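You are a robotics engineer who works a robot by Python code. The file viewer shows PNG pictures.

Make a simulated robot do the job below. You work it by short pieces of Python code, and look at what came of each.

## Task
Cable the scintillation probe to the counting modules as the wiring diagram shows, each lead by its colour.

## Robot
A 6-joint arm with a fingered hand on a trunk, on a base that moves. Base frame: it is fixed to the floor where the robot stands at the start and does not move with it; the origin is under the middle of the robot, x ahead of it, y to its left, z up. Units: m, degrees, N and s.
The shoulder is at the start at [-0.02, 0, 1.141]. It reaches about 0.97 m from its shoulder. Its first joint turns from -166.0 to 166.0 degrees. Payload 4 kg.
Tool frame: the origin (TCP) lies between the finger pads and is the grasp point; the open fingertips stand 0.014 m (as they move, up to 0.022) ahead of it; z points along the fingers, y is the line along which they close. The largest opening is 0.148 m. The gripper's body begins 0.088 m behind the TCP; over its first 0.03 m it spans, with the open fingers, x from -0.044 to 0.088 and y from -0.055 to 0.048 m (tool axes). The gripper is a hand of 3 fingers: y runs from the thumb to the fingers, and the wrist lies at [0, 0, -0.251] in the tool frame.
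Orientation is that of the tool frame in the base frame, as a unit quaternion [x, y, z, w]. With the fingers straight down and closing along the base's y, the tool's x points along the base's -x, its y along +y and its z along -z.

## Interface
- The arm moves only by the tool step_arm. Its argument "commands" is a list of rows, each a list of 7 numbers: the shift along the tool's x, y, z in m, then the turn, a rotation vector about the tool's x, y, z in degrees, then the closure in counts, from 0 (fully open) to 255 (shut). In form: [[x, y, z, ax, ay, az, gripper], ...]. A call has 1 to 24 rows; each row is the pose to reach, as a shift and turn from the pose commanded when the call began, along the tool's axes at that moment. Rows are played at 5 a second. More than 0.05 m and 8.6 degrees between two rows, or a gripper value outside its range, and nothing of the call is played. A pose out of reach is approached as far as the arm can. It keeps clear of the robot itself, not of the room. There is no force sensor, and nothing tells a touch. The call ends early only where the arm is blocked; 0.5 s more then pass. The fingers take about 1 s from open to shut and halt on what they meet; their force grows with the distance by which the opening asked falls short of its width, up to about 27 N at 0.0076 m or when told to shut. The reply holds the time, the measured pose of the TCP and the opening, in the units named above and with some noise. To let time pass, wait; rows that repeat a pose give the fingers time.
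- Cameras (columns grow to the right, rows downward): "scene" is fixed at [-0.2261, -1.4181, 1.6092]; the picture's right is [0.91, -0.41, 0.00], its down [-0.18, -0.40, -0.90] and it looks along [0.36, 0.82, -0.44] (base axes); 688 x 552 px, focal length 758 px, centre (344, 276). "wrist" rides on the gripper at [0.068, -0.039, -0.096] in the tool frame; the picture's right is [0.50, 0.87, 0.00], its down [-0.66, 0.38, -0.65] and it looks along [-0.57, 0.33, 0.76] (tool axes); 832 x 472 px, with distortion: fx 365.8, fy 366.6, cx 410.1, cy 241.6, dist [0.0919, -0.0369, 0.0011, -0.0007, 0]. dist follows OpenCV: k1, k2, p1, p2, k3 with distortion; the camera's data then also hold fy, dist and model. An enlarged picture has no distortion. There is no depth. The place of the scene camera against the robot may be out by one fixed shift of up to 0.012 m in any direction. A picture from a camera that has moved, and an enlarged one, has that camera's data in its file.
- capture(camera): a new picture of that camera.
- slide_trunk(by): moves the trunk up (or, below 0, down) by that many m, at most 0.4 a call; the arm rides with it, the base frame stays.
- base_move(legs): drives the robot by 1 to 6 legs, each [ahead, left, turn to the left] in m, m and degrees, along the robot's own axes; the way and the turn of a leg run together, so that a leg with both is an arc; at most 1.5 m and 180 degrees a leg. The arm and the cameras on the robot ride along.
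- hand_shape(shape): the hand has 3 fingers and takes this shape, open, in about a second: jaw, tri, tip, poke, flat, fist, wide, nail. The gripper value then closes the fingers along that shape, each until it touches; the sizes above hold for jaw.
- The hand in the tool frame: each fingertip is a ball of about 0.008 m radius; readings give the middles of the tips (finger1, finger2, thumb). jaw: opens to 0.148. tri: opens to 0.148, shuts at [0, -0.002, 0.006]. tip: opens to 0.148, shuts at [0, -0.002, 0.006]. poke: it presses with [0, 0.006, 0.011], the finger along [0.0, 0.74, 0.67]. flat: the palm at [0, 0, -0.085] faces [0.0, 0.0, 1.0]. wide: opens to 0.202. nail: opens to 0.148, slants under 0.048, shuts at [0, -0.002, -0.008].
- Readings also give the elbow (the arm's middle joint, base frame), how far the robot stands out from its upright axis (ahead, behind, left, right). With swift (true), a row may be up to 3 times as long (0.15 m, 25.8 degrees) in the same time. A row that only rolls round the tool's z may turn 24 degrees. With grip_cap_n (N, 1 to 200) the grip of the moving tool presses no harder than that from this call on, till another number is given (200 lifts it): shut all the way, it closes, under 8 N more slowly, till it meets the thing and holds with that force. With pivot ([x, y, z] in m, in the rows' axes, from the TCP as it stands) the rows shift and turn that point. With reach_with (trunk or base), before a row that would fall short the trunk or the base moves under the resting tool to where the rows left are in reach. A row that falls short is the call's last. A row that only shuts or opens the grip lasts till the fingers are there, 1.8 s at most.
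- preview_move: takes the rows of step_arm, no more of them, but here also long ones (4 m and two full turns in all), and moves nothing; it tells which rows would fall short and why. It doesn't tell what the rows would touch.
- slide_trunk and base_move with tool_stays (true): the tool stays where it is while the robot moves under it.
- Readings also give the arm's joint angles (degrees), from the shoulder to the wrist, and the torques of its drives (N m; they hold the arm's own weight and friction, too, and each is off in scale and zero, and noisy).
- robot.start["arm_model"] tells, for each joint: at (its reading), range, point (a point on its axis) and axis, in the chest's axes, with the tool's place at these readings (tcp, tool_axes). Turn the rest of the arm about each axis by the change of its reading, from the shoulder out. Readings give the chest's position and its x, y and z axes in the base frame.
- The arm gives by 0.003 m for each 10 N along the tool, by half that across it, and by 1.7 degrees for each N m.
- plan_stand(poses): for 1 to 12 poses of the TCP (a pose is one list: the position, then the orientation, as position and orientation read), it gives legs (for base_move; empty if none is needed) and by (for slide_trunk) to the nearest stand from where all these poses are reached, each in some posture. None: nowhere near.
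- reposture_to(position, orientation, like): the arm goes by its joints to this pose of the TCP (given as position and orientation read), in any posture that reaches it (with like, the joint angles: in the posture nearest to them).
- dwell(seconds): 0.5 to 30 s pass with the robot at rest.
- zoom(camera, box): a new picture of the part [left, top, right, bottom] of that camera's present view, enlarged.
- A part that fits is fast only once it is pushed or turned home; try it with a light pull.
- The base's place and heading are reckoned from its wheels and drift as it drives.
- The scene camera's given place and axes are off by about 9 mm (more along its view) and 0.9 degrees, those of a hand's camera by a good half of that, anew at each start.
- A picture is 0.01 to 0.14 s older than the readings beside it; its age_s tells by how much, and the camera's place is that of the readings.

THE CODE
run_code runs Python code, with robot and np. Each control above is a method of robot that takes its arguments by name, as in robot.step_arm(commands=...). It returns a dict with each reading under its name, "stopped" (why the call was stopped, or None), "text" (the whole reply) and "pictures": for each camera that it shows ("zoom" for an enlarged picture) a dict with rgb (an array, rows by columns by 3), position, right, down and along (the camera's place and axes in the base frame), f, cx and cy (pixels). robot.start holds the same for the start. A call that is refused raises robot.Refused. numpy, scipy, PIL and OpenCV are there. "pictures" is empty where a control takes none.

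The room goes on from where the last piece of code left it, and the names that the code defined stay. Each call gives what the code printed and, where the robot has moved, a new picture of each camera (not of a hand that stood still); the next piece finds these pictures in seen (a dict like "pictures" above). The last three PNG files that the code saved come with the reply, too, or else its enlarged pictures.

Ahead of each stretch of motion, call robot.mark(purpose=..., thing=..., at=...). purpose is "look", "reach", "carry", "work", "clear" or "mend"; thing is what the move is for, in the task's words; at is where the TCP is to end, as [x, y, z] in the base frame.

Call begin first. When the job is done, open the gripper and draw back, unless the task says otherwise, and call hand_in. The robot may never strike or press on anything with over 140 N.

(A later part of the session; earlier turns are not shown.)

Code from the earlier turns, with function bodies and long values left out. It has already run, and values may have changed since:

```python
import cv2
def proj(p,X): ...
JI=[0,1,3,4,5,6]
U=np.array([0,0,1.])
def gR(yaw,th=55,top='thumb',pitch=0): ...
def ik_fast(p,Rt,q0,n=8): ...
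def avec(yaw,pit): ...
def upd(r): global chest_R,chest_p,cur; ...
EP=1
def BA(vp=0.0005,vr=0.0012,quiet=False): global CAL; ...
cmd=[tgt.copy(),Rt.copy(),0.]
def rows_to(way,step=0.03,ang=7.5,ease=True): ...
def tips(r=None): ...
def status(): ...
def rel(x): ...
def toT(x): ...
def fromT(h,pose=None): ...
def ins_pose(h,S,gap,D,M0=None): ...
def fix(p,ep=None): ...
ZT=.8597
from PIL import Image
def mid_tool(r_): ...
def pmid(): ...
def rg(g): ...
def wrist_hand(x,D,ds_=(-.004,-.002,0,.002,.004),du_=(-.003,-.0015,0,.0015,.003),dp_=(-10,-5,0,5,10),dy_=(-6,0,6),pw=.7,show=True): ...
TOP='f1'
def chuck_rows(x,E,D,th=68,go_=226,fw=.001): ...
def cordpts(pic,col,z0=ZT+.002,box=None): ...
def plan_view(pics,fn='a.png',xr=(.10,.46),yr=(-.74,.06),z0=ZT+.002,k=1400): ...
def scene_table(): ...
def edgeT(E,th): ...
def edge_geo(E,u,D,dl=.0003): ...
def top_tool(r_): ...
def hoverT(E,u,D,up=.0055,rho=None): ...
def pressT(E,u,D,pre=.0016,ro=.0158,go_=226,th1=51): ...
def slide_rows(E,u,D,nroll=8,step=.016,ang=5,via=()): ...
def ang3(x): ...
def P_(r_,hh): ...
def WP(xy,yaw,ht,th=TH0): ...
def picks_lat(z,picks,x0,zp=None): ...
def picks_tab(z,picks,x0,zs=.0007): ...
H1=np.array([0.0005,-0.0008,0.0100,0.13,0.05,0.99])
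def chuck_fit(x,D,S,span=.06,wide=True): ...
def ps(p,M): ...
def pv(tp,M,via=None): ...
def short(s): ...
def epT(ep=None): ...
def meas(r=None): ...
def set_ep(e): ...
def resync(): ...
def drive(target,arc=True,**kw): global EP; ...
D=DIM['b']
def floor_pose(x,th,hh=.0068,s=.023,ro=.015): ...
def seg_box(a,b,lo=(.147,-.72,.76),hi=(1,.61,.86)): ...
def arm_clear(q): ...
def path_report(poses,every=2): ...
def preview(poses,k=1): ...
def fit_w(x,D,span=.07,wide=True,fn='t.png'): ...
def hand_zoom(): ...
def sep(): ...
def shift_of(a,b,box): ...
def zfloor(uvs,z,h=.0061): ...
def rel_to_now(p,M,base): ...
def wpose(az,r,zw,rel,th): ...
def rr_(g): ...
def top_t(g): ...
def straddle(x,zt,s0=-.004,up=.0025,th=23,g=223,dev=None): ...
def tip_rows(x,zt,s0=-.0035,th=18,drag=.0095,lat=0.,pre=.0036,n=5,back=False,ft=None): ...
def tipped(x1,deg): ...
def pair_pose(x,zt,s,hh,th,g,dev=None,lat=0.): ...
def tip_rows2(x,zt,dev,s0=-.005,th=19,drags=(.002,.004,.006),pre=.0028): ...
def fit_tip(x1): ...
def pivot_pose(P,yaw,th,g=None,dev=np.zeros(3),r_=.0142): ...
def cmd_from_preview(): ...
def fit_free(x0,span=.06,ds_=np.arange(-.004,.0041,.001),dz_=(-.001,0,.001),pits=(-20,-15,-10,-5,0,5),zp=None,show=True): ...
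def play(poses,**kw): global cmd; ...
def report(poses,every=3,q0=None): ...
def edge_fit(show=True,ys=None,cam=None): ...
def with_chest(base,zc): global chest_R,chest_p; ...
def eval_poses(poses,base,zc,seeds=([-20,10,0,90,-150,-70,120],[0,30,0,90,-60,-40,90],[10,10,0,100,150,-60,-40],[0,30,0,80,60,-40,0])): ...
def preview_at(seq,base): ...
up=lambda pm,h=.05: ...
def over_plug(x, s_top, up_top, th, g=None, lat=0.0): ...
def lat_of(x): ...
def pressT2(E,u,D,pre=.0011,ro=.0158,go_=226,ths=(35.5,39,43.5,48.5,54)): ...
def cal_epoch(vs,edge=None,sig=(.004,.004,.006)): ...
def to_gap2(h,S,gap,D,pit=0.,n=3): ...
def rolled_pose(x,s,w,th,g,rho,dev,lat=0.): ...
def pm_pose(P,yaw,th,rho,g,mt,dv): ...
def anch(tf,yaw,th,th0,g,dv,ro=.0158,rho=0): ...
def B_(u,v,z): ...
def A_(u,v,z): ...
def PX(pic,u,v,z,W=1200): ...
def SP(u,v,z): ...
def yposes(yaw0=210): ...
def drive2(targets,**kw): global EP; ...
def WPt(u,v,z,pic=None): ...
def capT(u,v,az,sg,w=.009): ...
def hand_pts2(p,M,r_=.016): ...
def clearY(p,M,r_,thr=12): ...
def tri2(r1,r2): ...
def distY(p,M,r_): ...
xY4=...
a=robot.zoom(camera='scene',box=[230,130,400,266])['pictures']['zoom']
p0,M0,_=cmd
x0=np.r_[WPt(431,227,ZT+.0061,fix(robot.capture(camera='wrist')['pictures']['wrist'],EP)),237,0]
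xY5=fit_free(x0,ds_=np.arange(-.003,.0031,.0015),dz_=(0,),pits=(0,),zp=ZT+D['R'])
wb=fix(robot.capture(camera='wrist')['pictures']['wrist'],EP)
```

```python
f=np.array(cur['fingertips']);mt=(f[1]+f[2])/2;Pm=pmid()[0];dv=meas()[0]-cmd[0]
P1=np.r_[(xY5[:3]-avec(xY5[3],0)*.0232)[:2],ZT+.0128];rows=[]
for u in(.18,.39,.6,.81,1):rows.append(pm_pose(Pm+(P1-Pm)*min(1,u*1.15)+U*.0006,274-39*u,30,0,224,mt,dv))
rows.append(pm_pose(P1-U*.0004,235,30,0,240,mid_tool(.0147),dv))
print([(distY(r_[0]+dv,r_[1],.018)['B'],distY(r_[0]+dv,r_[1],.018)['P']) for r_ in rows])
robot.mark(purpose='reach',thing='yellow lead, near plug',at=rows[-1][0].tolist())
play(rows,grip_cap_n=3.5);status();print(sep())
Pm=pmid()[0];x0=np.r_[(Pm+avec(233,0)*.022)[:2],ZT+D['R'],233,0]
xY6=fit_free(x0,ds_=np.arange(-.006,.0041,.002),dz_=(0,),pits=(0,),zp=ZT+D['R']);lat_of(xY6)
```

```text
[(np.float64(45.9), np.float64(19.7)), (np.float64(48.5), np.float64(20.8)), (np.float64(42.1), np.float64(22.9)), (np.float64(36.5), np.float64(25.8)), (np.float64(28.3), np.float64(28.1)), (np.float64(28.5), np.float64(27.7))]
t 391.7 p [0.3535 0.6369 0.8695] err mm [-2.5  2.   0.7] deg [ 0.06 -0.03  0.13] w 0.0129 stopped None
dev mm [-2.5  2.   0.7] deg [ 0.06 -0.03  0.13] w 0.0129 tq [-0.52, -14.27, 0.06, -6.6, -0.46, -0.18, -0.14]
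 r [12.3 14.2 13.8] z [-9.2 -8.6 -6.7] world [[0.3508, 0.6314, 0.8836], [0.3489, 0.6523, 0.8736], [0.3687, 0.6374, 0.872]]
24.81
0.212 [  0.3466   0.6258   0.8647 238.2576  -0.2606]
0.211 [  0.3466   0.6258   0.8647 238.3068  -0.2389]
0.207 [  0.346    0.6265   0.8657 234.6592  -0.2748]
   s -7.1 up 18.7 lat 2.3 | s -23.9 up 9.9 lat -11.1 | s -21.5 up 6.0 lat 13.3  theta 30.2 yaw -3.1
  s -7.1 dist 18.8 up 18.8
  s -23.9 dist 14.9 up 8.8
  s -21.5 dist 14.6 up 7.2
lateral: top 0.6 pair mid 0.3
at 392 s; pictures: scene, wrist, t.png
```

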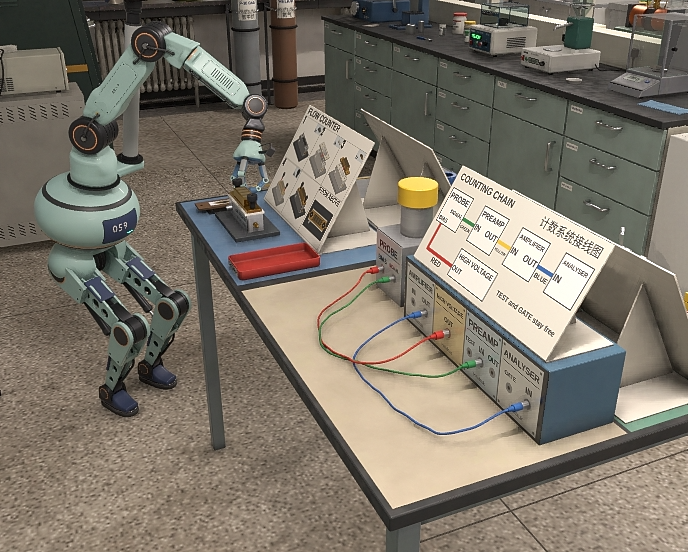

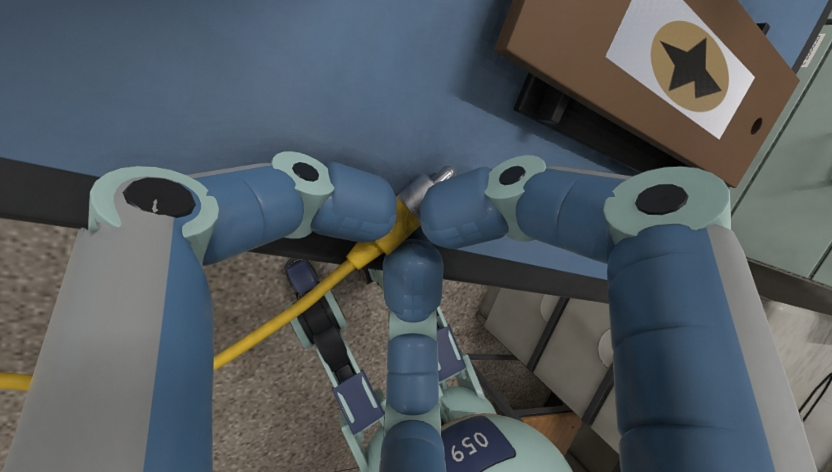

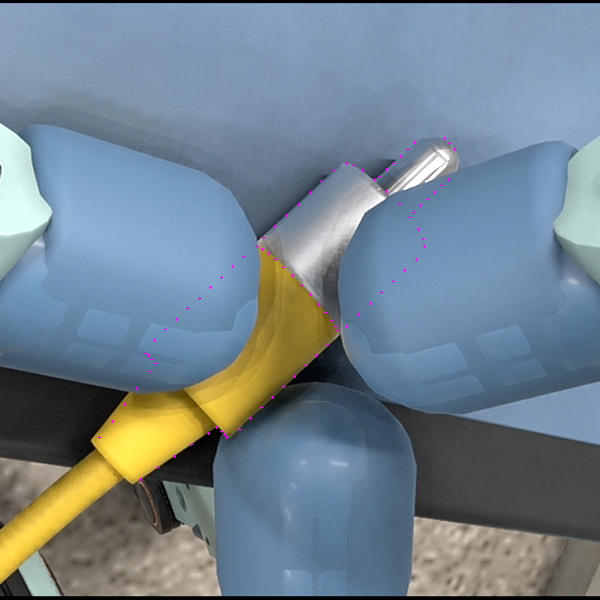

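```python
wb=fix(robot.capture(camera='wrist')['pictures']['wrist'],EP);im=cv2.GaussianBlur(wb['rgb'].astype(np.float32),(0,0),.7);out=[]
for xx in np.arange(.2,.46,.005):
    ys=np.arange(.638,.668,.0002);P=np.array([[xx,y,ZT] for y in ys]);uv=proj(wb,P).astype(np.float32)
    if uv.min()<3 or uv[:,0].max()>828 or uv[:,1].max()>468:continue
    pr=cv2.remap(im,uv[None,:,0],uv[None,:,1],cv2.INTER_LINEAR)[0];w=pr[:,2]-pr[:,0];gq=np.gradient(cv2.GaussianBlur(w[None],(0,0),2)[0]);i=gq.argmin();g2=np.gradient(cv2.GaussianBlur(pr[:,0][None],(0,0),2)[0]);j=80+g2[80:].argmax()
    if w[max(0,i-15)]>12 and abs(w[min(len(ys)-1,i+15)])<6:out.append((round(xx,3),round(ys[i],4),round(ys[j],4)))
print(out)
def perp_rows(Pe,yaw1,zax,dv,yaw0,nturn,th0=30,th1=29,lead=.002,g=240):
    f=np.array(cur['fingertips']);mt=(f[1]+f[2])/2;Pm=pmid()[0];a=avec(yaw1,0);Pe=np.r_[Pe[:2],Pm[2]];rows=[]
    Pa=Pe-a*lead;P1=Pe-a*.0162
    for i in range(1,nturn+1):
        u=i/nturn;v=u*u*.5+u*.5;rows.append(pm_pose(Pm+(Pa-Pm)*v,yaw0+(yaw1-yaw0)*u,th0+(th1-th0)*u,0,g,mt,dv))
    for u,dz in((.5,-.0004),(.87,-.0016),(1,-.0034),(1,-.005)):rows.append(pm_pose(Pa+(P1-Pa)*u+U*dz,yaw1,th1,0,g,mt,dv))
    tf=np.r_[(Pe+a*.0039)[:2],zax+.0121]
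    for th in(th1,31.5,35.5,40.5,45.5,49.5,52):rows.append(anch(tf,yaw1,th,th1,226,dv))
    return rows
dv=np.array([-.0023,.0012,.0002])
rows=perp_rows([.353,.6602],269,.8653,dv,235,5)
for r_ in rows:print(np.round(r_[0],4),np.round(r_[0]+dv+r_[1]@top_tool(.0122 if r_[2]>230 else .0158),4),np.round(r_[0]+dv+r_[1]@mid_tool(.0143 if r_[2]>230 else .0158),4))
report(rows,1);preview(rows)
```

```text
[(np.float64(0.2), np.float64(0.667), np.float64(0.667)), (np.float64(0.21), np.float64(0.6568), np.float64(0.6612)), (np.float64(0.215), np.float64(0.6504), np.float64(0.6612)), (np.float64(0.22), np.float64(0.648), np.float64(0.661)), (np.float64(0.225), np.float64(0.6478), np.float64(0.6612)), (np.float64(0.23), np.float64(0.6478), np.float64(0.661)), (np.float64(0.235), np.float64(0.6478), np.float64(0.661)), (np.float64(0.24), np.float64(0.6478), np.float64(0.6608)), (np.float64(0.245), np.float64(0.6476), np.float64(0.6604)), (np.float64(0.25), np.float64(0.6476), np.float64(0.661)), (np.float64(0.255), np.float64(0.6478), np.float64(0.661)), (np.float64(0.26), np.float64(0.6478), np.float64(0.6608)), (np.float64(0.265), np.float64(0.6476), np.float64(0.661)), (np.float64(0.27), np.float64(0.6476), np.float64(0.6608)), (np.float64(0.275), np.float64(0.6476), np.float64(0.6608)), (np.float64(0.28), np.float64(0.6476), np.float64(0.661)), (np.float64(0.285), np.float64(0.6476), np.float64(0.6608)), (np.float64(0.29), np.float64(0.6476), np.float64(0.6608)), (np.float64(0.295), np.float64(0.6474), np.float64(0.6606)), (np.float64(0.3), np.float64(0.6476), np.float64(0.6608)), (np.float64(0.305), np.float64(0.6474), np.float64(0.6606)), (np.float64(0.31), np.float64(0.6474), np.float64(0.6606)), (np.float64(0.315), np.float64(0.6474), np.float64(0.6608)), (np.float64(0.32),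 np.float64(0.6474), np.float64(0.6608)), (np.float64(0.325), np.float64(0.6472), np.float64(0.6582)), (np.float64(0.375), np.float64(0.6512), np.float64(0.6604)), (np.float64(0.38), np.float64(0.6508), np.float64(0.6582)), (np.float64(0.39), np.float64(0.6546), np.float64(0.6604)), (np.float64(0.415), np.float64(0.6454), np.float64(0.654)), (np.float64(0.42), np.float64(0.6438), np.float64(0.654)), (np.float64(0.425), np.float64(0.6422), np.float64(0.6634)), (np.float64(0.435), np.float64(0.6468), np.float64(0.6602)), (np.float64(0.44), np.float64(0.6468), np.float64(0.66)), (np.float64(0.445), np.float64(0.6466), np.float64(0.66))]
[0.3561 0.6373 0.8692] [0.3508 0.6329 0.883 ] [0.3587 0.6477 0.8733]
[0.3562 0.6396 0.8692] [0.3516 0.6349 0.883 ] [0.3577 0.6505 0.8733]
[0.3561 0.6428 0.8692] [0.3522 0.6378 0.8829] [0.3565 0.654  0.8733]
[0.3559 0.6467 0.8691] [0.3527 0.6416 0.8829] [0.355  0.6582 0.8733]
[0.3554 0.6515 0.8691] [0.353  0.6463 0.8828] [0.3533 0.6631 0.8733]
[0.3555 0.6586 0.8687] [0.3531 0.6534 0.8824] [0.3534 0.6702 0.8729]
[0.3556 0.6639 0.8675] [0.3532 0.6586 0.8812] [0.3535 0.6755 0.8717]
[0.3556 0.6657 0.8657] [0.3532 0.6605 0.8794] [0.3535 0.6773 0.8699]
[0.3556 0.6657 0.8641] [0.3532 0.6605 0.8778] [0.3535 0.6773 0.8683]
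[0.3554 0.6647 0.8619] [0.3529 0.6563 0.8774] [0.3533 0.6769 0.8657]
[0.3554 0.6643 0.8615] [0.3529 0.6566 0.8774] [0.3533 0.6767 0.8648]
[0.3554 0.6637 0.8609] [0.3529 0.6571 0.8774] [0.3533 0.6763 0.8635]
[0.3554 0.6629 0.8603] [0.353  0.6577 0.8774] [0.3533 0.6756 0.8619]
[0.3554 0.662  0.8598] [0.353  0.6583 0.8774] [0.3533 0.6748 0.8604]
[0.3553 0.6612 0.8595] [0.353  0.6588 0.8774] [0.3532 0.674  0.8592]
[0.3553 0.6608 0.8594] [0.353  0.6591 0.8774] [0.3532 0.6735 0.8586]
0 [0.356 0.637 0.869] [-20.  21.  99. 137. -54. -10.] 0.0 {}
1 [0.356 0.64  0.869] [-20.  20. 102. 135. -49. -14.] 0.0 {}
2 [0.356 0.643 0.869] [-20.  18. 105. 133. -45. -18.] 0.0 {}
3 [0.356 0.647 0.869] [-19.  16. 109. 131. -40. -22.] 0.0 {}
4 [0.355 0.652 0.869] [-19.  14. 112. 130. -36. -27.] 0.0 {}
5 [0.356 0.659 0.869] [-20.  13. 113. 130. -36. -26.] 0.0001 {}
6 [0.356 0.664 0.868] [-20.  13. 113. 129. -36. -25.] 0.0 {}
7 [0.356 0.666 0.866] [-20.  13. 114. 129. -36. -24.] 0.0 {}
8 [0.356 0.666 0.864] [-20.  13. 114. 128. -36. -24.] 0.0 {}
9 [0.355 0.665 0.862] [-20.  14. 114. 128. -36. -24.] 0.0 {}
10 [0.355 0.664 0.862] [-21.  14. 115. 122. -36. -17.] 0.0 {}
11 [0.355 0.664 0.861] [-23.  14. 117. 113. -37.  -8.] 0.0 {}
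12 [0.355 0.663 0.86 ] [-24.  15. 119. 103. -40.   3.] 0.0 {}
13 [0.355 0.662 0.86 ] [-26.  16. 121.  95. -43.  12.] 0.0 {}
14 [0.355 0.661 0.86 ] [-27.  17. 122.  89. -47.  19.] 0.0 {}
15 [0.355 0.661 0.859] [-28.  18. 123.  86. -49.  22.] 0.0 {}
16 every row is in reach
fingertips at the last pose, as now bent (base frame): [[0.357, 0.66, 0.876], [0.344, 0.67, 0.86], [0.369, 0.67, 0.859]]
at 392 s; pictures: scene, wrist
```

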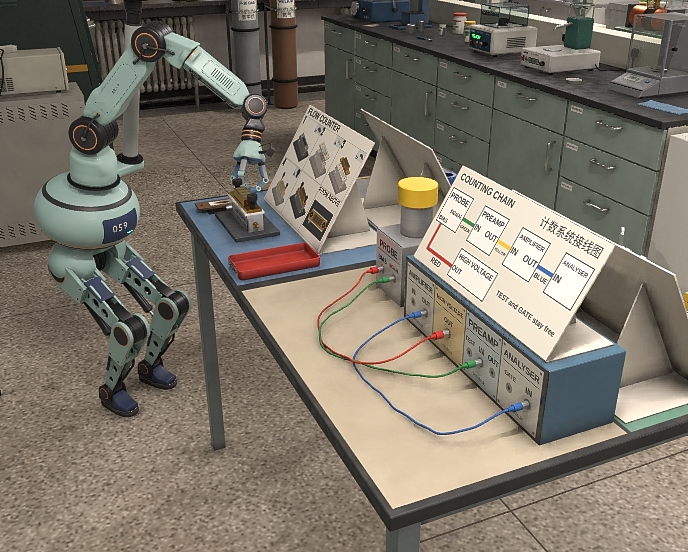

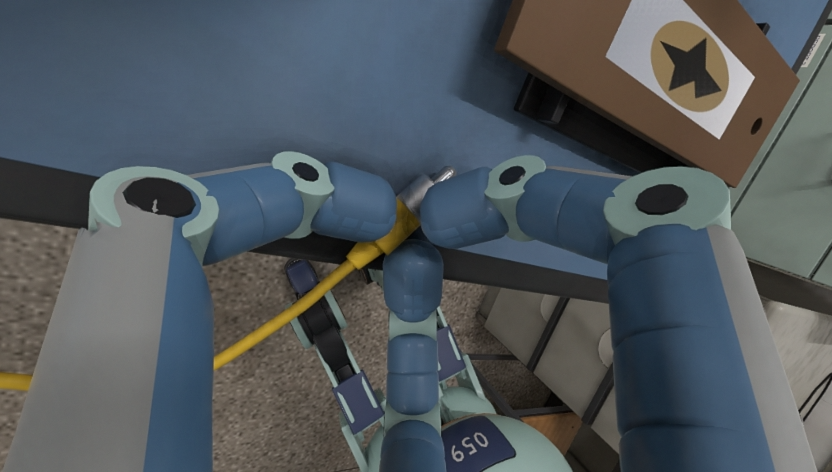

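```python
rows=perp_rows([.353,.6596],269,.8651,dv,235,5)
robot.mark(purpose='reach',thing='yellow lead, near plug',at=rows[-1][0].tolist())
play(rows,grip_cap_n=3.8);status();print(sep())
T=tips();x0=np.array([T[0][0],T[0][1]-.004,.866,269,0])
xf=fit_free(x0,ds_=np.arange(-.004,.0061,.002),dz_=(-.001,0,.001),pits=(-5,0,5,10));lat_of(xf)
```

```text
t 395.4 p [0.3544 0.6634 0.862 ] err mm [-1.   3.2  2.8] deg [-0.06  0.21  0.29] w 0.0171 stopped None
dev mm [-1.   3.2  2.8] deg [-0.06  0.21  0.29] w 0.0171 tq [-0.43, -9.1, 0.03, -3.34, 0.14, 0.42, -0.02]
 r [18.  16.6 16.3] z [-8.  -8.  -7.5] world [[0.3534, 0.6587, 0.8811], [0.3402, 0.6751, 0.8603], [0.3691, 0.6736, 0.8608]]
28.91
0.25 [  0.3521   0.653    0.8663 258.1284  -0.3291]
0.247 [  0.3522   0.653    0.8664 258.0085  -0.4078]
0.247 [  0.3521   0.653    0.8664 258.1375  -0.2104]
   s -5.9 up 14.6 lat -2.2 | s -19.2 up -8.6 lat -15.1 | s -23.7 up -3.7 lat 13.1  theta 52.4 yaw 11.2
  s -5.9 dist 14.7 up 14.7
  s -19.2 dist 17.3 up -6.2
  s -23.7 dist 13.6 up -5.6
lateral: top 0.1 pair mid -1.9
at 396 s; pictures: scene, wrist, t.png
```

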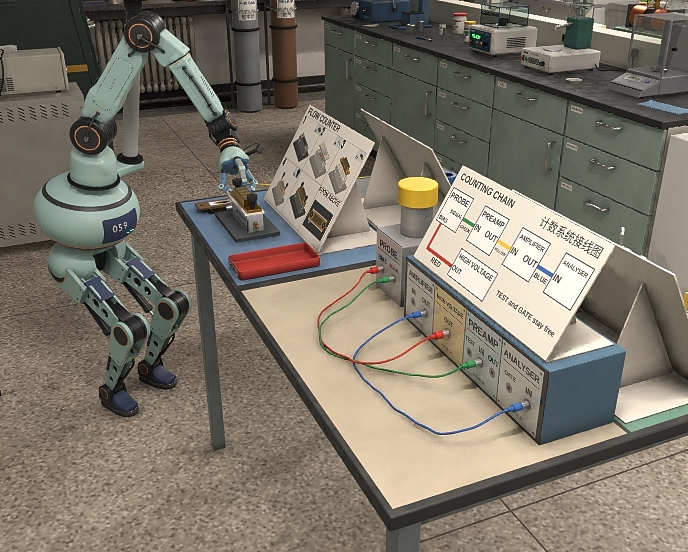

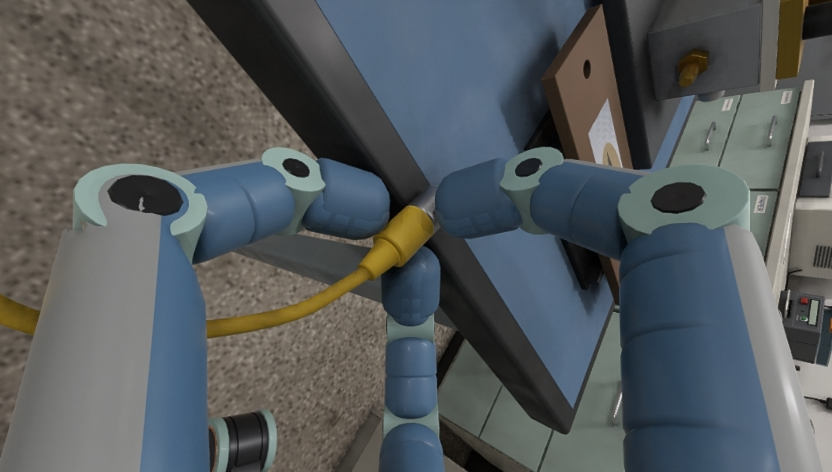

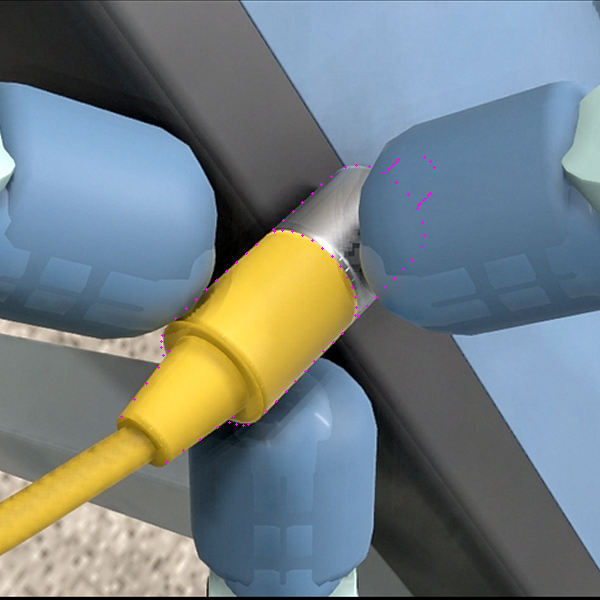

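```python
p0,M0,_=cmd
rows=[(p0,M0,255),(p0+[0,0,.005],M0,255),(p0+[0,0,.012],M0,255),(p0+[0,-.003,.026],M0,255)]
robot.mark(purpose='carry',thing='yellow lead',at=rows[-1][0].tolist())
play(rows,grip_cap_n=8);status();print(sep())
xg=wrist_hand(fromT(H1+[0,0,.002,0,0,0]),D,dp_=(-15,-10,-5,0,5,10),dy_=(-12,-6,0,6,12));rel(xg)
a=robot.zoom(camera='scene',box=[200,110,400,270])['pictures']['zoom'];Image.fromarray(a['rgb']).resize((1200,963),Image.BICUBIC).save('b.png')
```

```text
t 396.9 p [0.3529 0.6573 0.8848] err mm [-2.4  0.1 -0.4] deg [0.15 0.11 0.16] w 0.0112 stopped None
dev mm [-2.4  0.1 -0.4] deg [0.15 0.11 0.16] w 0.0112 tq [-1.15, -11.81, -0.06, -6.34, -0.42, -0.79, -0.09]
 r [14.6 11.2 12.4] z [-9.9 -8.8 -9.1] world [[0.3529, 0.6561, 0.9024], [0.3434, 0.6678, 0.8858], [0.3638, 0.6681, 0.8855]]
20.36
in hand [   0.3509    0.6482    0.8833 -101.3402  -24.9018] score 0.213
   s -15.4 up 13.9 lat -1.3 | s -17.2 up -6.4 lat -10.5 | s -20.9 up -6.1 lat 9.5  theta 77.1 yaw 9.5
  s -15.4 dist 14.0 up 12.7
  s -17.2 dist 12.3 up -4.7
  s -20.9 dist 11.3 up -6.5
at 397 s; pictures: scene, wrist, a.png, b.png
```

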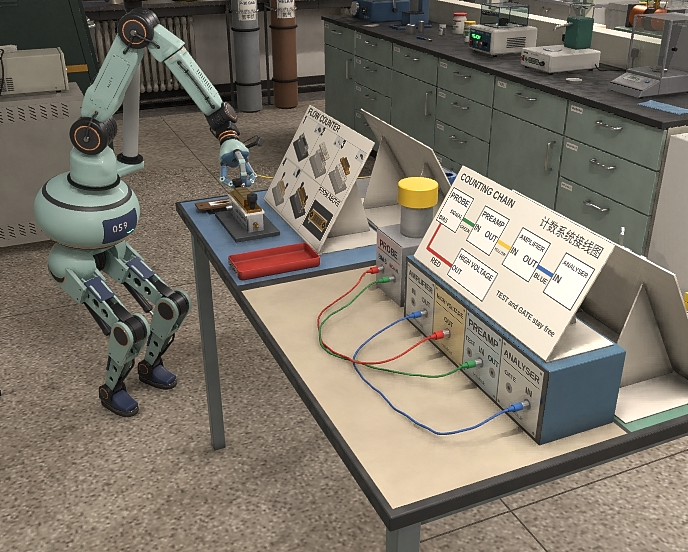

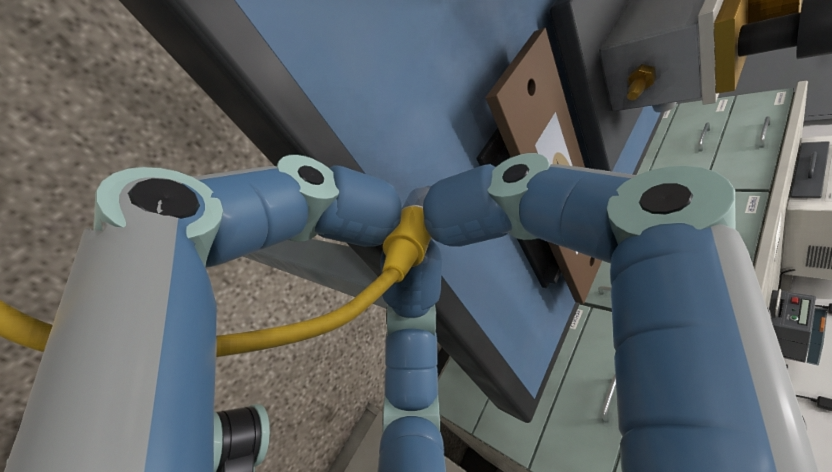

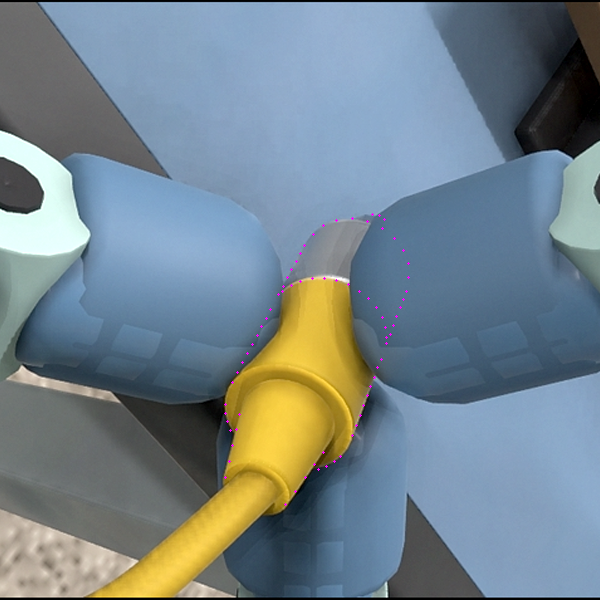

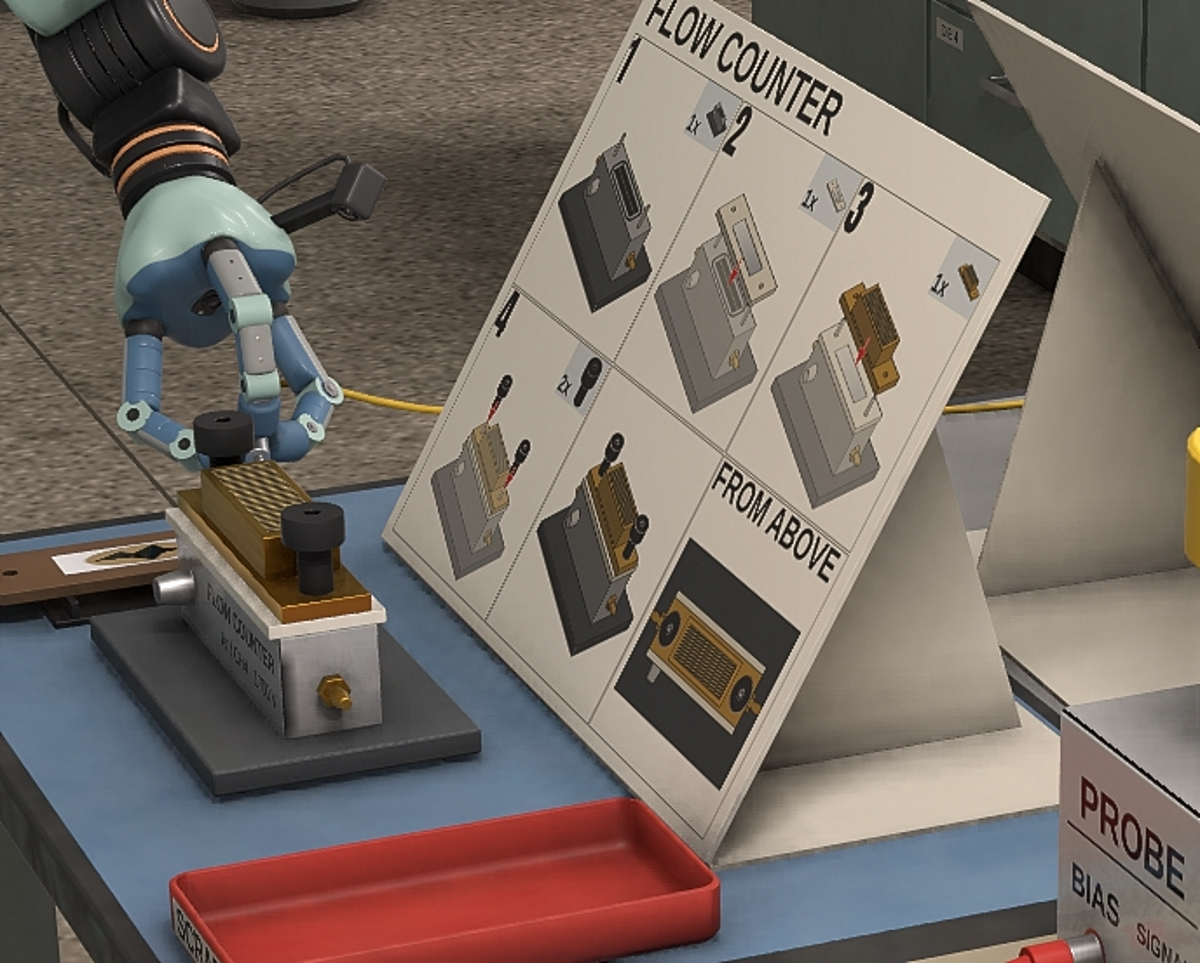

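```python
hY=toT(xg)
way=[(np.array([.358,.628,.95]),gR(270,57,TOP),255),(np.array([.372,.585,1.08]),gR(272,66,TOP),255),(np.array([.40,.565,1.29]),gR(275,76,TOP),255)]
rows=rows_to(way,step=.028);q=report(rows,2);print([distY(r_[0],r_[1],.012)['B'] for r_ in rows]);preview(rows)
print(report([(np.array([.38,.57,1.44]),gR(275,80,TOP),255)],q0=q))
for base in((-.17,-.76,25),(-.2,-.72,20)):
  for zc in(1.175,1.0):
    with_chest(base,zc);o=[]
    PS={'high':(np.array([.27,-.57,1.45]),gR(-10,80,TOP),[0,0,0,80,130,-60,0]),'amp_in':ins_pose(H1,np.array(CAL['F']['amp_in']),0,D,gR(0,80,'f1'))+([0,30,0,80,60,-50,20],),'pinch':pivot_pose([.21,-.54,ZT+.012],-60,29)[:2]+([0,20,0,80,140,-70,0],),'edge':pivot_pose([.132,-.48,ZT+.012],0,29)[:2]+([0,20,0,100,130,-40,-20],),'piv':pivot_pose([.134,-.48,ZT],0,52)[:2]+([0,20,0,100,90,-40,20],),'pre_out':ins_pose(H1,np.array(CAL['F']['pre_out']),0,D,gR(0,80,'f1'))+([0,30,0,80,60,-50,20],)}
    for nm,(p,M,s) in PS.items():
        q,e=ik_fast(p,M,s,60);o.append('%s %s %.3f'%(nm,np.round(q[JI]).astype(int).tolist(),e))
    print(base,zc,*o,sep='\n    ')
upd(cur)
```

```text
0 [0.356 0.647 0.905] [-27.  14. 121.  89. -50.  15.] 0.0 {}
2 [0.358 0.629 0.947] [-26.  10. 119.  90. -51.  10.] 0.0 {}
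4 [0.362 0.611 0.993] [-26.   8. 116.  90. -51.   5.] 0.0 {}
6 [0.367 0.593 1.043] [-25.   5. 112.  90. -52.  -1.] 0.0 {}
8 [0.374 0.583 1.095] [-25.   3. 108.  91. -53.  -7.] 0.0 {}
10 [0.38  0.575 1.147] [-25.   1. 103.  93. -54. -14.] 0.0 {}
12 [0.387 0.57  1.197] [-26.   0.  97.  95. -55. -20.] 0.0 {}
14 [0.393 0.566 1.245] [-27.   0.  92.  96. -56. -26.] 0.0 {}
16 [0.4   0.565 1.29 ] [-27.   0.  85.  98. -57. -32.] 0.0 {}
[np.float64(84.6), np.float64(82.0), np.float64(79.4), np.float64(77.7), np.float64(76.6), np.float64(77.7), np.float64(81.5), np.float64(87.8), np.float64(95.4), np.float64(102.2), np.float64(109.4), np.float64(117.0), np.float64(124.9), np.float64(132.8), np.float64(140.8), np.float64(148.8), np.float64(157.0)]
17 every row is in reach
fingertips at the last pose, as now bent (base frame): [[0.4, 0.57, 1.307], [0.39, 0.573, 1.287], [0.411, 0.575, 1.287]]
0 [0.38 0.57 1.44] [-29.   1.  62. 106. -62. -55.] 0.0 {}
[-29.1837   1.1768   0.      61.673  105.7097 -61.9445 -55.4115]
(-0.17, -0.76, 25)
    1.175
    high [-27, -16, 115, 90, -61, -18] 0.000
    amp_in [-30, 75, 60, 66, -65, 23] 0.000
    pinch [-18, 42, 110, 130, -41, 27] 0.000
    edge [-29, 36, 132, 246, 29, -134] 0.000
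    piv [862, -534, 134, 671, -458, -802] 0.000
    pre_out [-9, 59, 110, 35, -79, 57] 0.000
(-0.17, -0.76, 25)
    1.0
    high [-33, -16, 83, 101, -70, -50] 0.000
    amp_in [-31, 50, 73, 69, -64, 13] 0.000
    pinch [-20, 17, 110, 142, -58, 9] 0.000
    edge [-31, 4, 132, 117, -33, -11] 0.000
    piv [-41, 13, 141, 80, -53, 35] 0.000
    pre_out [-9, 29, 121, 39, -67, 46] 0.000
(-0.2, -0.72, 20)
    1.175
    high [-22, -17, 116, 88, -52, -19] 0.000
    amp_in [-30, 73, 65, 60, -64, 27] 0.000
    pinch [-17, 41, 111, 126, -39, 25] 0.000
    edge [-26, 35, 134, -305, -28, 409] 0.000
    piv [-35, -195, 247, -43, 86, -258] 0.000
    pre_out [-7, 59, 109, 28, -78, 57] 0.000
(-0.2, -0.72, 20)
    1.0
    high [-28, -18, 84, 106, -61, -53] 0.000
    amp_in [-31, 48, 78, 64, -62, 17] 0.000
    pinch [-18, 16, 111, 140, -55, 5] 0.000
    edge [-28, 3, 134, 115, -28, -16] 0.000
    piv [-38, 11, 144, 70, -50, 38] 0.000
    pre_out [-7, 29, 120, 31, -65, 48] 0.000
at 397 s; pictures: scene, wrist
```

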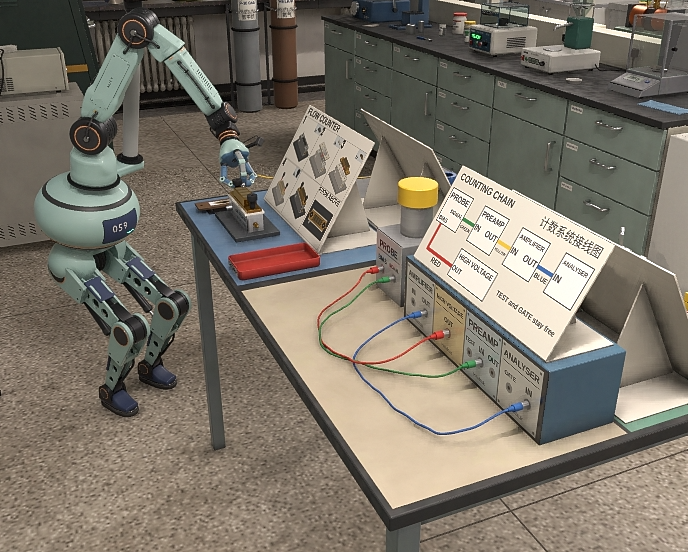

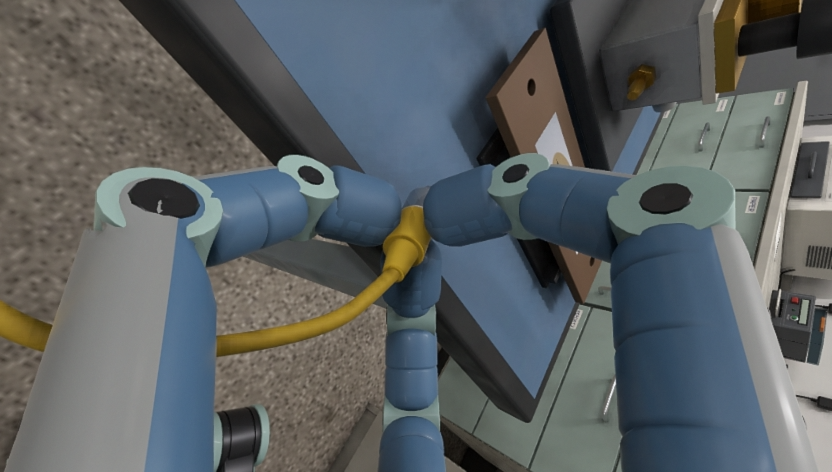

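```python
way=[(np.array([.358,.618,.945]),gR(270,57,TOP),255),(np.array([.37,.562,1.08]),gR(272,68,TOP),255),(np.array([.385,.545,1.28]),gR(275,80,TOP),255)]
rows=rows_to(way,step=.028);print(min(distY(r_[0],r_[1],.012)['B'] for r_ in rows),[clearY(r_[0],r_[1],.012,40) for r_ in rows[:5]])
robot.mark(purpose='carry',thing='yellow lead',at=rows[-1][0].tolist())
play(rows,grip_cap_n=15);status()
a=robot.zoom(camera='scene',box=[170,0,470,240])['pictures']['zoom'];Image.fromarray(a['rgb']).resize((1200,963),Image.BICUBIC).save('b.png')
xg=wrist_hand(fromT(hY),D)
```

```text
63.9 [{}, {}, {}, {}, {}]
t 400.6 p [0.3839 0.5465 1.2814] err mm [-1.1  1.5  1.4] deg [-0.05  0.09  0.17] w 0.0098 stopped None
dev mm [-1.1  1.5  1.4] deg [-0.05  0.09  0.17] w 0.0098 tq [0.29, -10.76, 0.1, -9.0, -0.84, 0.0, -0.04]
 r [12.1 11.3 10.3] z [-8.8 -8.8 -8.7] world [[0.3836, 0.5531, 1.2948], [0.3729, 0.5551, 1.278], [0.392, 0.5567, 1.2779]]
in hand [  0.3842   0.5376   1.2827 -89.3038  -3.2695] score 0.186
   s -16.2 up 11.2 lat -0.5 | s -17.3 up -5.8 lat -10.9 | s -18.7 up -5.7 lat 8.1  theta 83.3 yaw 4.5
at 402 s; pictures: scene, wrist, b.png, a.png
```

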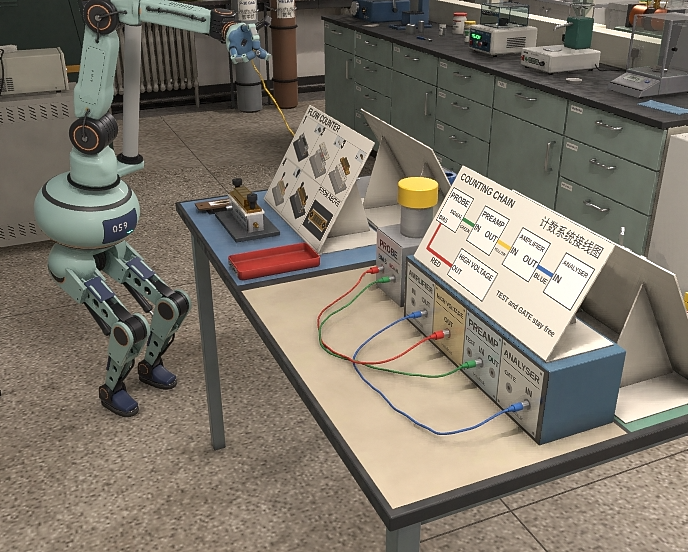

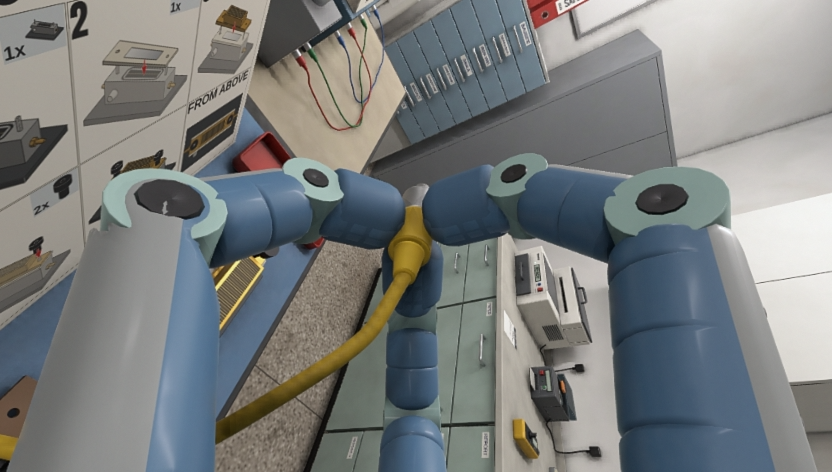

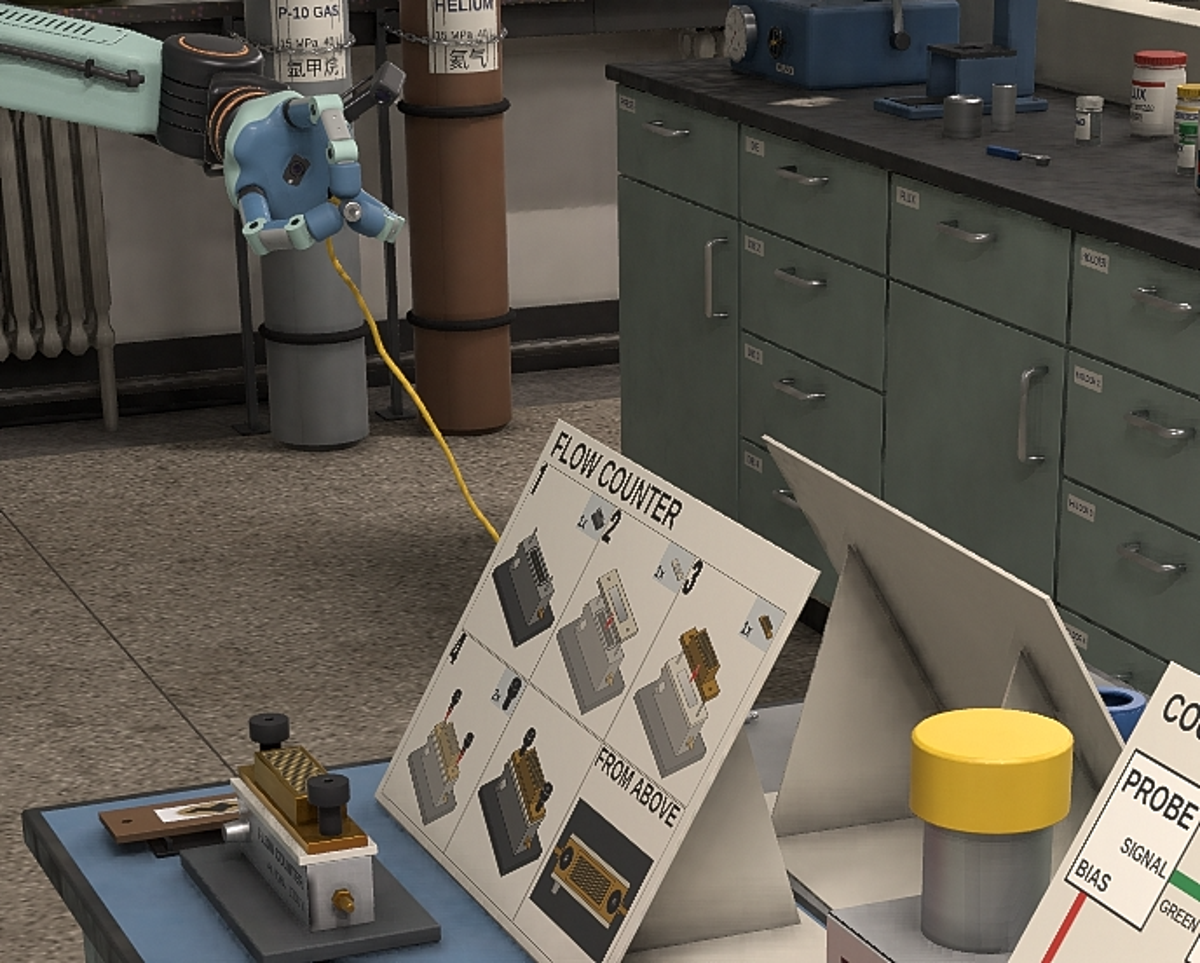

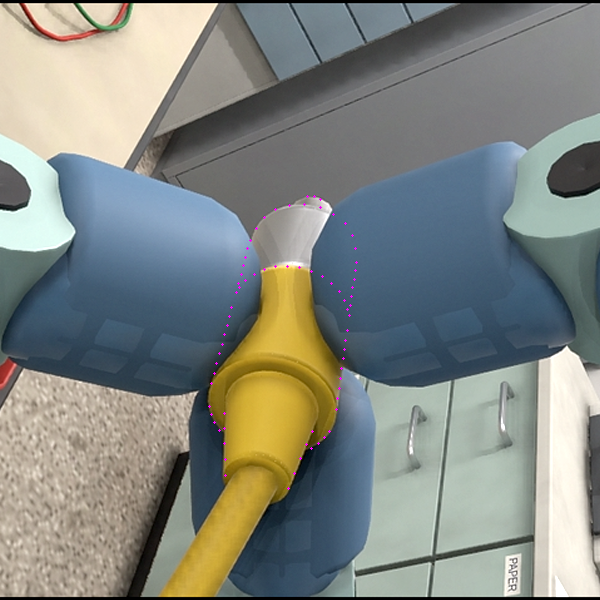

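```python
hY=toT(xg)
r1=rows_to([(np.array([.40,.545,1.36]),gR(275,84,TOP),255),(np.array([.405,.548,1.425]),gR(275,87,TOP),255)],step=.016,ease=False)
sv=list(cmd);cmd[:]=list(r1[-1]);r2=rows_to([(np.array([.375,.56,1.49]),gR(275,88,TOP),255),(np.array([.275,.60,1.535]),gR(275,88,TOP),255)],step=.02);cmd[:]=sv
rows=r1+r2;print(len(rows));report(rows,3);preview(rows)
```

```text
21
0 [0.388 0.545 1.294] [-24.  -0.  88.  90. -53. -26.] 0.0 {}
3 [0.397 0.545 1.338] [-26.   1.  81.  92. -55. -32.] 0.0 {}
6 [0.402 0.545 1.381] [-27.   2.  74.  93. -56. -38.] 0.0 {}
9 [0.405 0.548 1.425] [-28.   4.  66.  95. -57. -44.] 0.0 {}
12 [0.387 0.555 1.473] [-28.   3.  59.  99. -58. -53.] 0.0 {}
15 [0.355 0.568 1.507] [-28.  -0.  57. 101. -59. -58.] 0.0 {}
18 [0.309 0.587 1.529] [-27.  -7.  61. 103. -59. -61.] 0.0 {}
20 [0.275 0.6   1.535] [-26. -12.  66. 104. -58. -62.] 0.0 {}
21 every row is in reach
fingertips at the last pose, as now bent (base frame): [[0.276, 0.608, 1.549], [0.266, 0.608, 1.531], [0.285, 0.609, 1.53]]
at 402 s; pictures: scene, wrist
```

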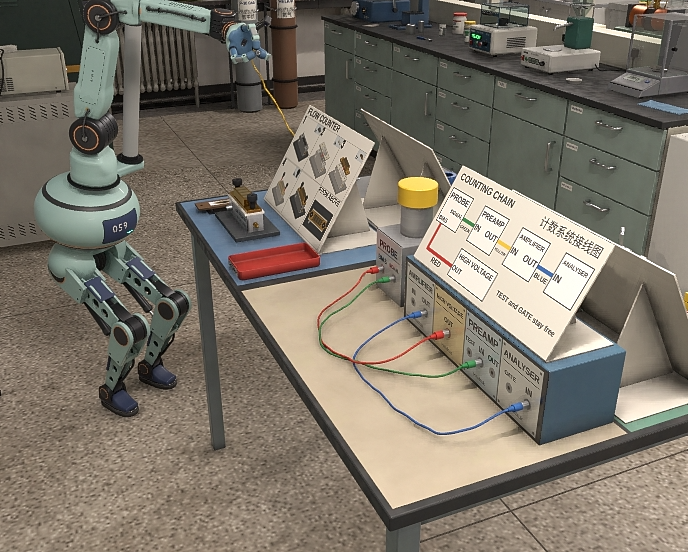

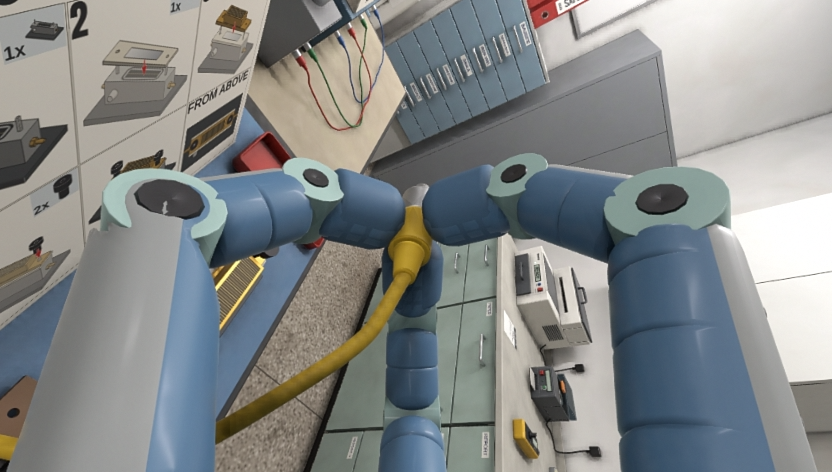

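```python
wb=fix(robot.capture(camera='wrist')['pictures']['wrist'],EP)
print('bench foot',WPt(362,330,0),WPt(335,400,0),WPt(308,468,0),'door bottom',WPt(368,335,.1),WPt(316,468,.1),'top edge',WPt(497,260,.9),WPt(495,460,.9),'grey cab foot',WPt(372,172,0))
robot.mark(purpose='carry',thing='yellow lead',at=rows[-1][0].tolist())
play(rows,grip_cap_n=15);status()
a=robot.zoom(camera='scene',box=[120,0,420,240])['pictures']['zoom'];Image.fromarray(a['rgb']).resize((1200,963),Image.BICUBIC).save('b.png')
xg=wrist_hand(fromT(hY),D)
```

```text
bench foot [-0.8842 -0.5614  0.    ] [-0.866  -0.1396  0.    ] [-0.8492  0.1578  0.    ] door bottom [-0.8413 -0.4788  0.1   ] [-0.7943  0.1786  0.1   ] top edge [-0.6691 -0.6268  0.9   ] [-0.665   0.2041  0.9   ] grey cab foot [-0.4441 -1.6707  0.    ]
t 406.4 p [0.2724 0.6032 1.5361] err mm [-2.6  3.2  1.1] deg [ 0.08 -0.04 -0.06] w 0.0097 stopped None
dev mm [-2.6  3.2  1.1] deg [ 0.08 -0.04 -0.06] w 0.0097 tq [0.82, -6.59, 0.0, -7.96, -0.75, 0.62, -0.08]
 r [12.1 11.3 10.3] z [-8.8 -8.8 -8.7] world [[0.2719, 0.6115, 1.5485], [0.2615, 0.6112, 1.5314], [0.2805, 0.6128, 1.5314]]
in hand [  0.2732   0.5945   1.5384 -88.2818   3.5048] score 0.185
   s -16.4 up 11.1 lat -0.8 | s -17.4 up -6.0 lat -11.3 | s -18.4 up -5.9 lat 7.8  theta 84.4 yaw 3.2
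at 410 s; pictures: scene, wrist, b.png, a.png
```

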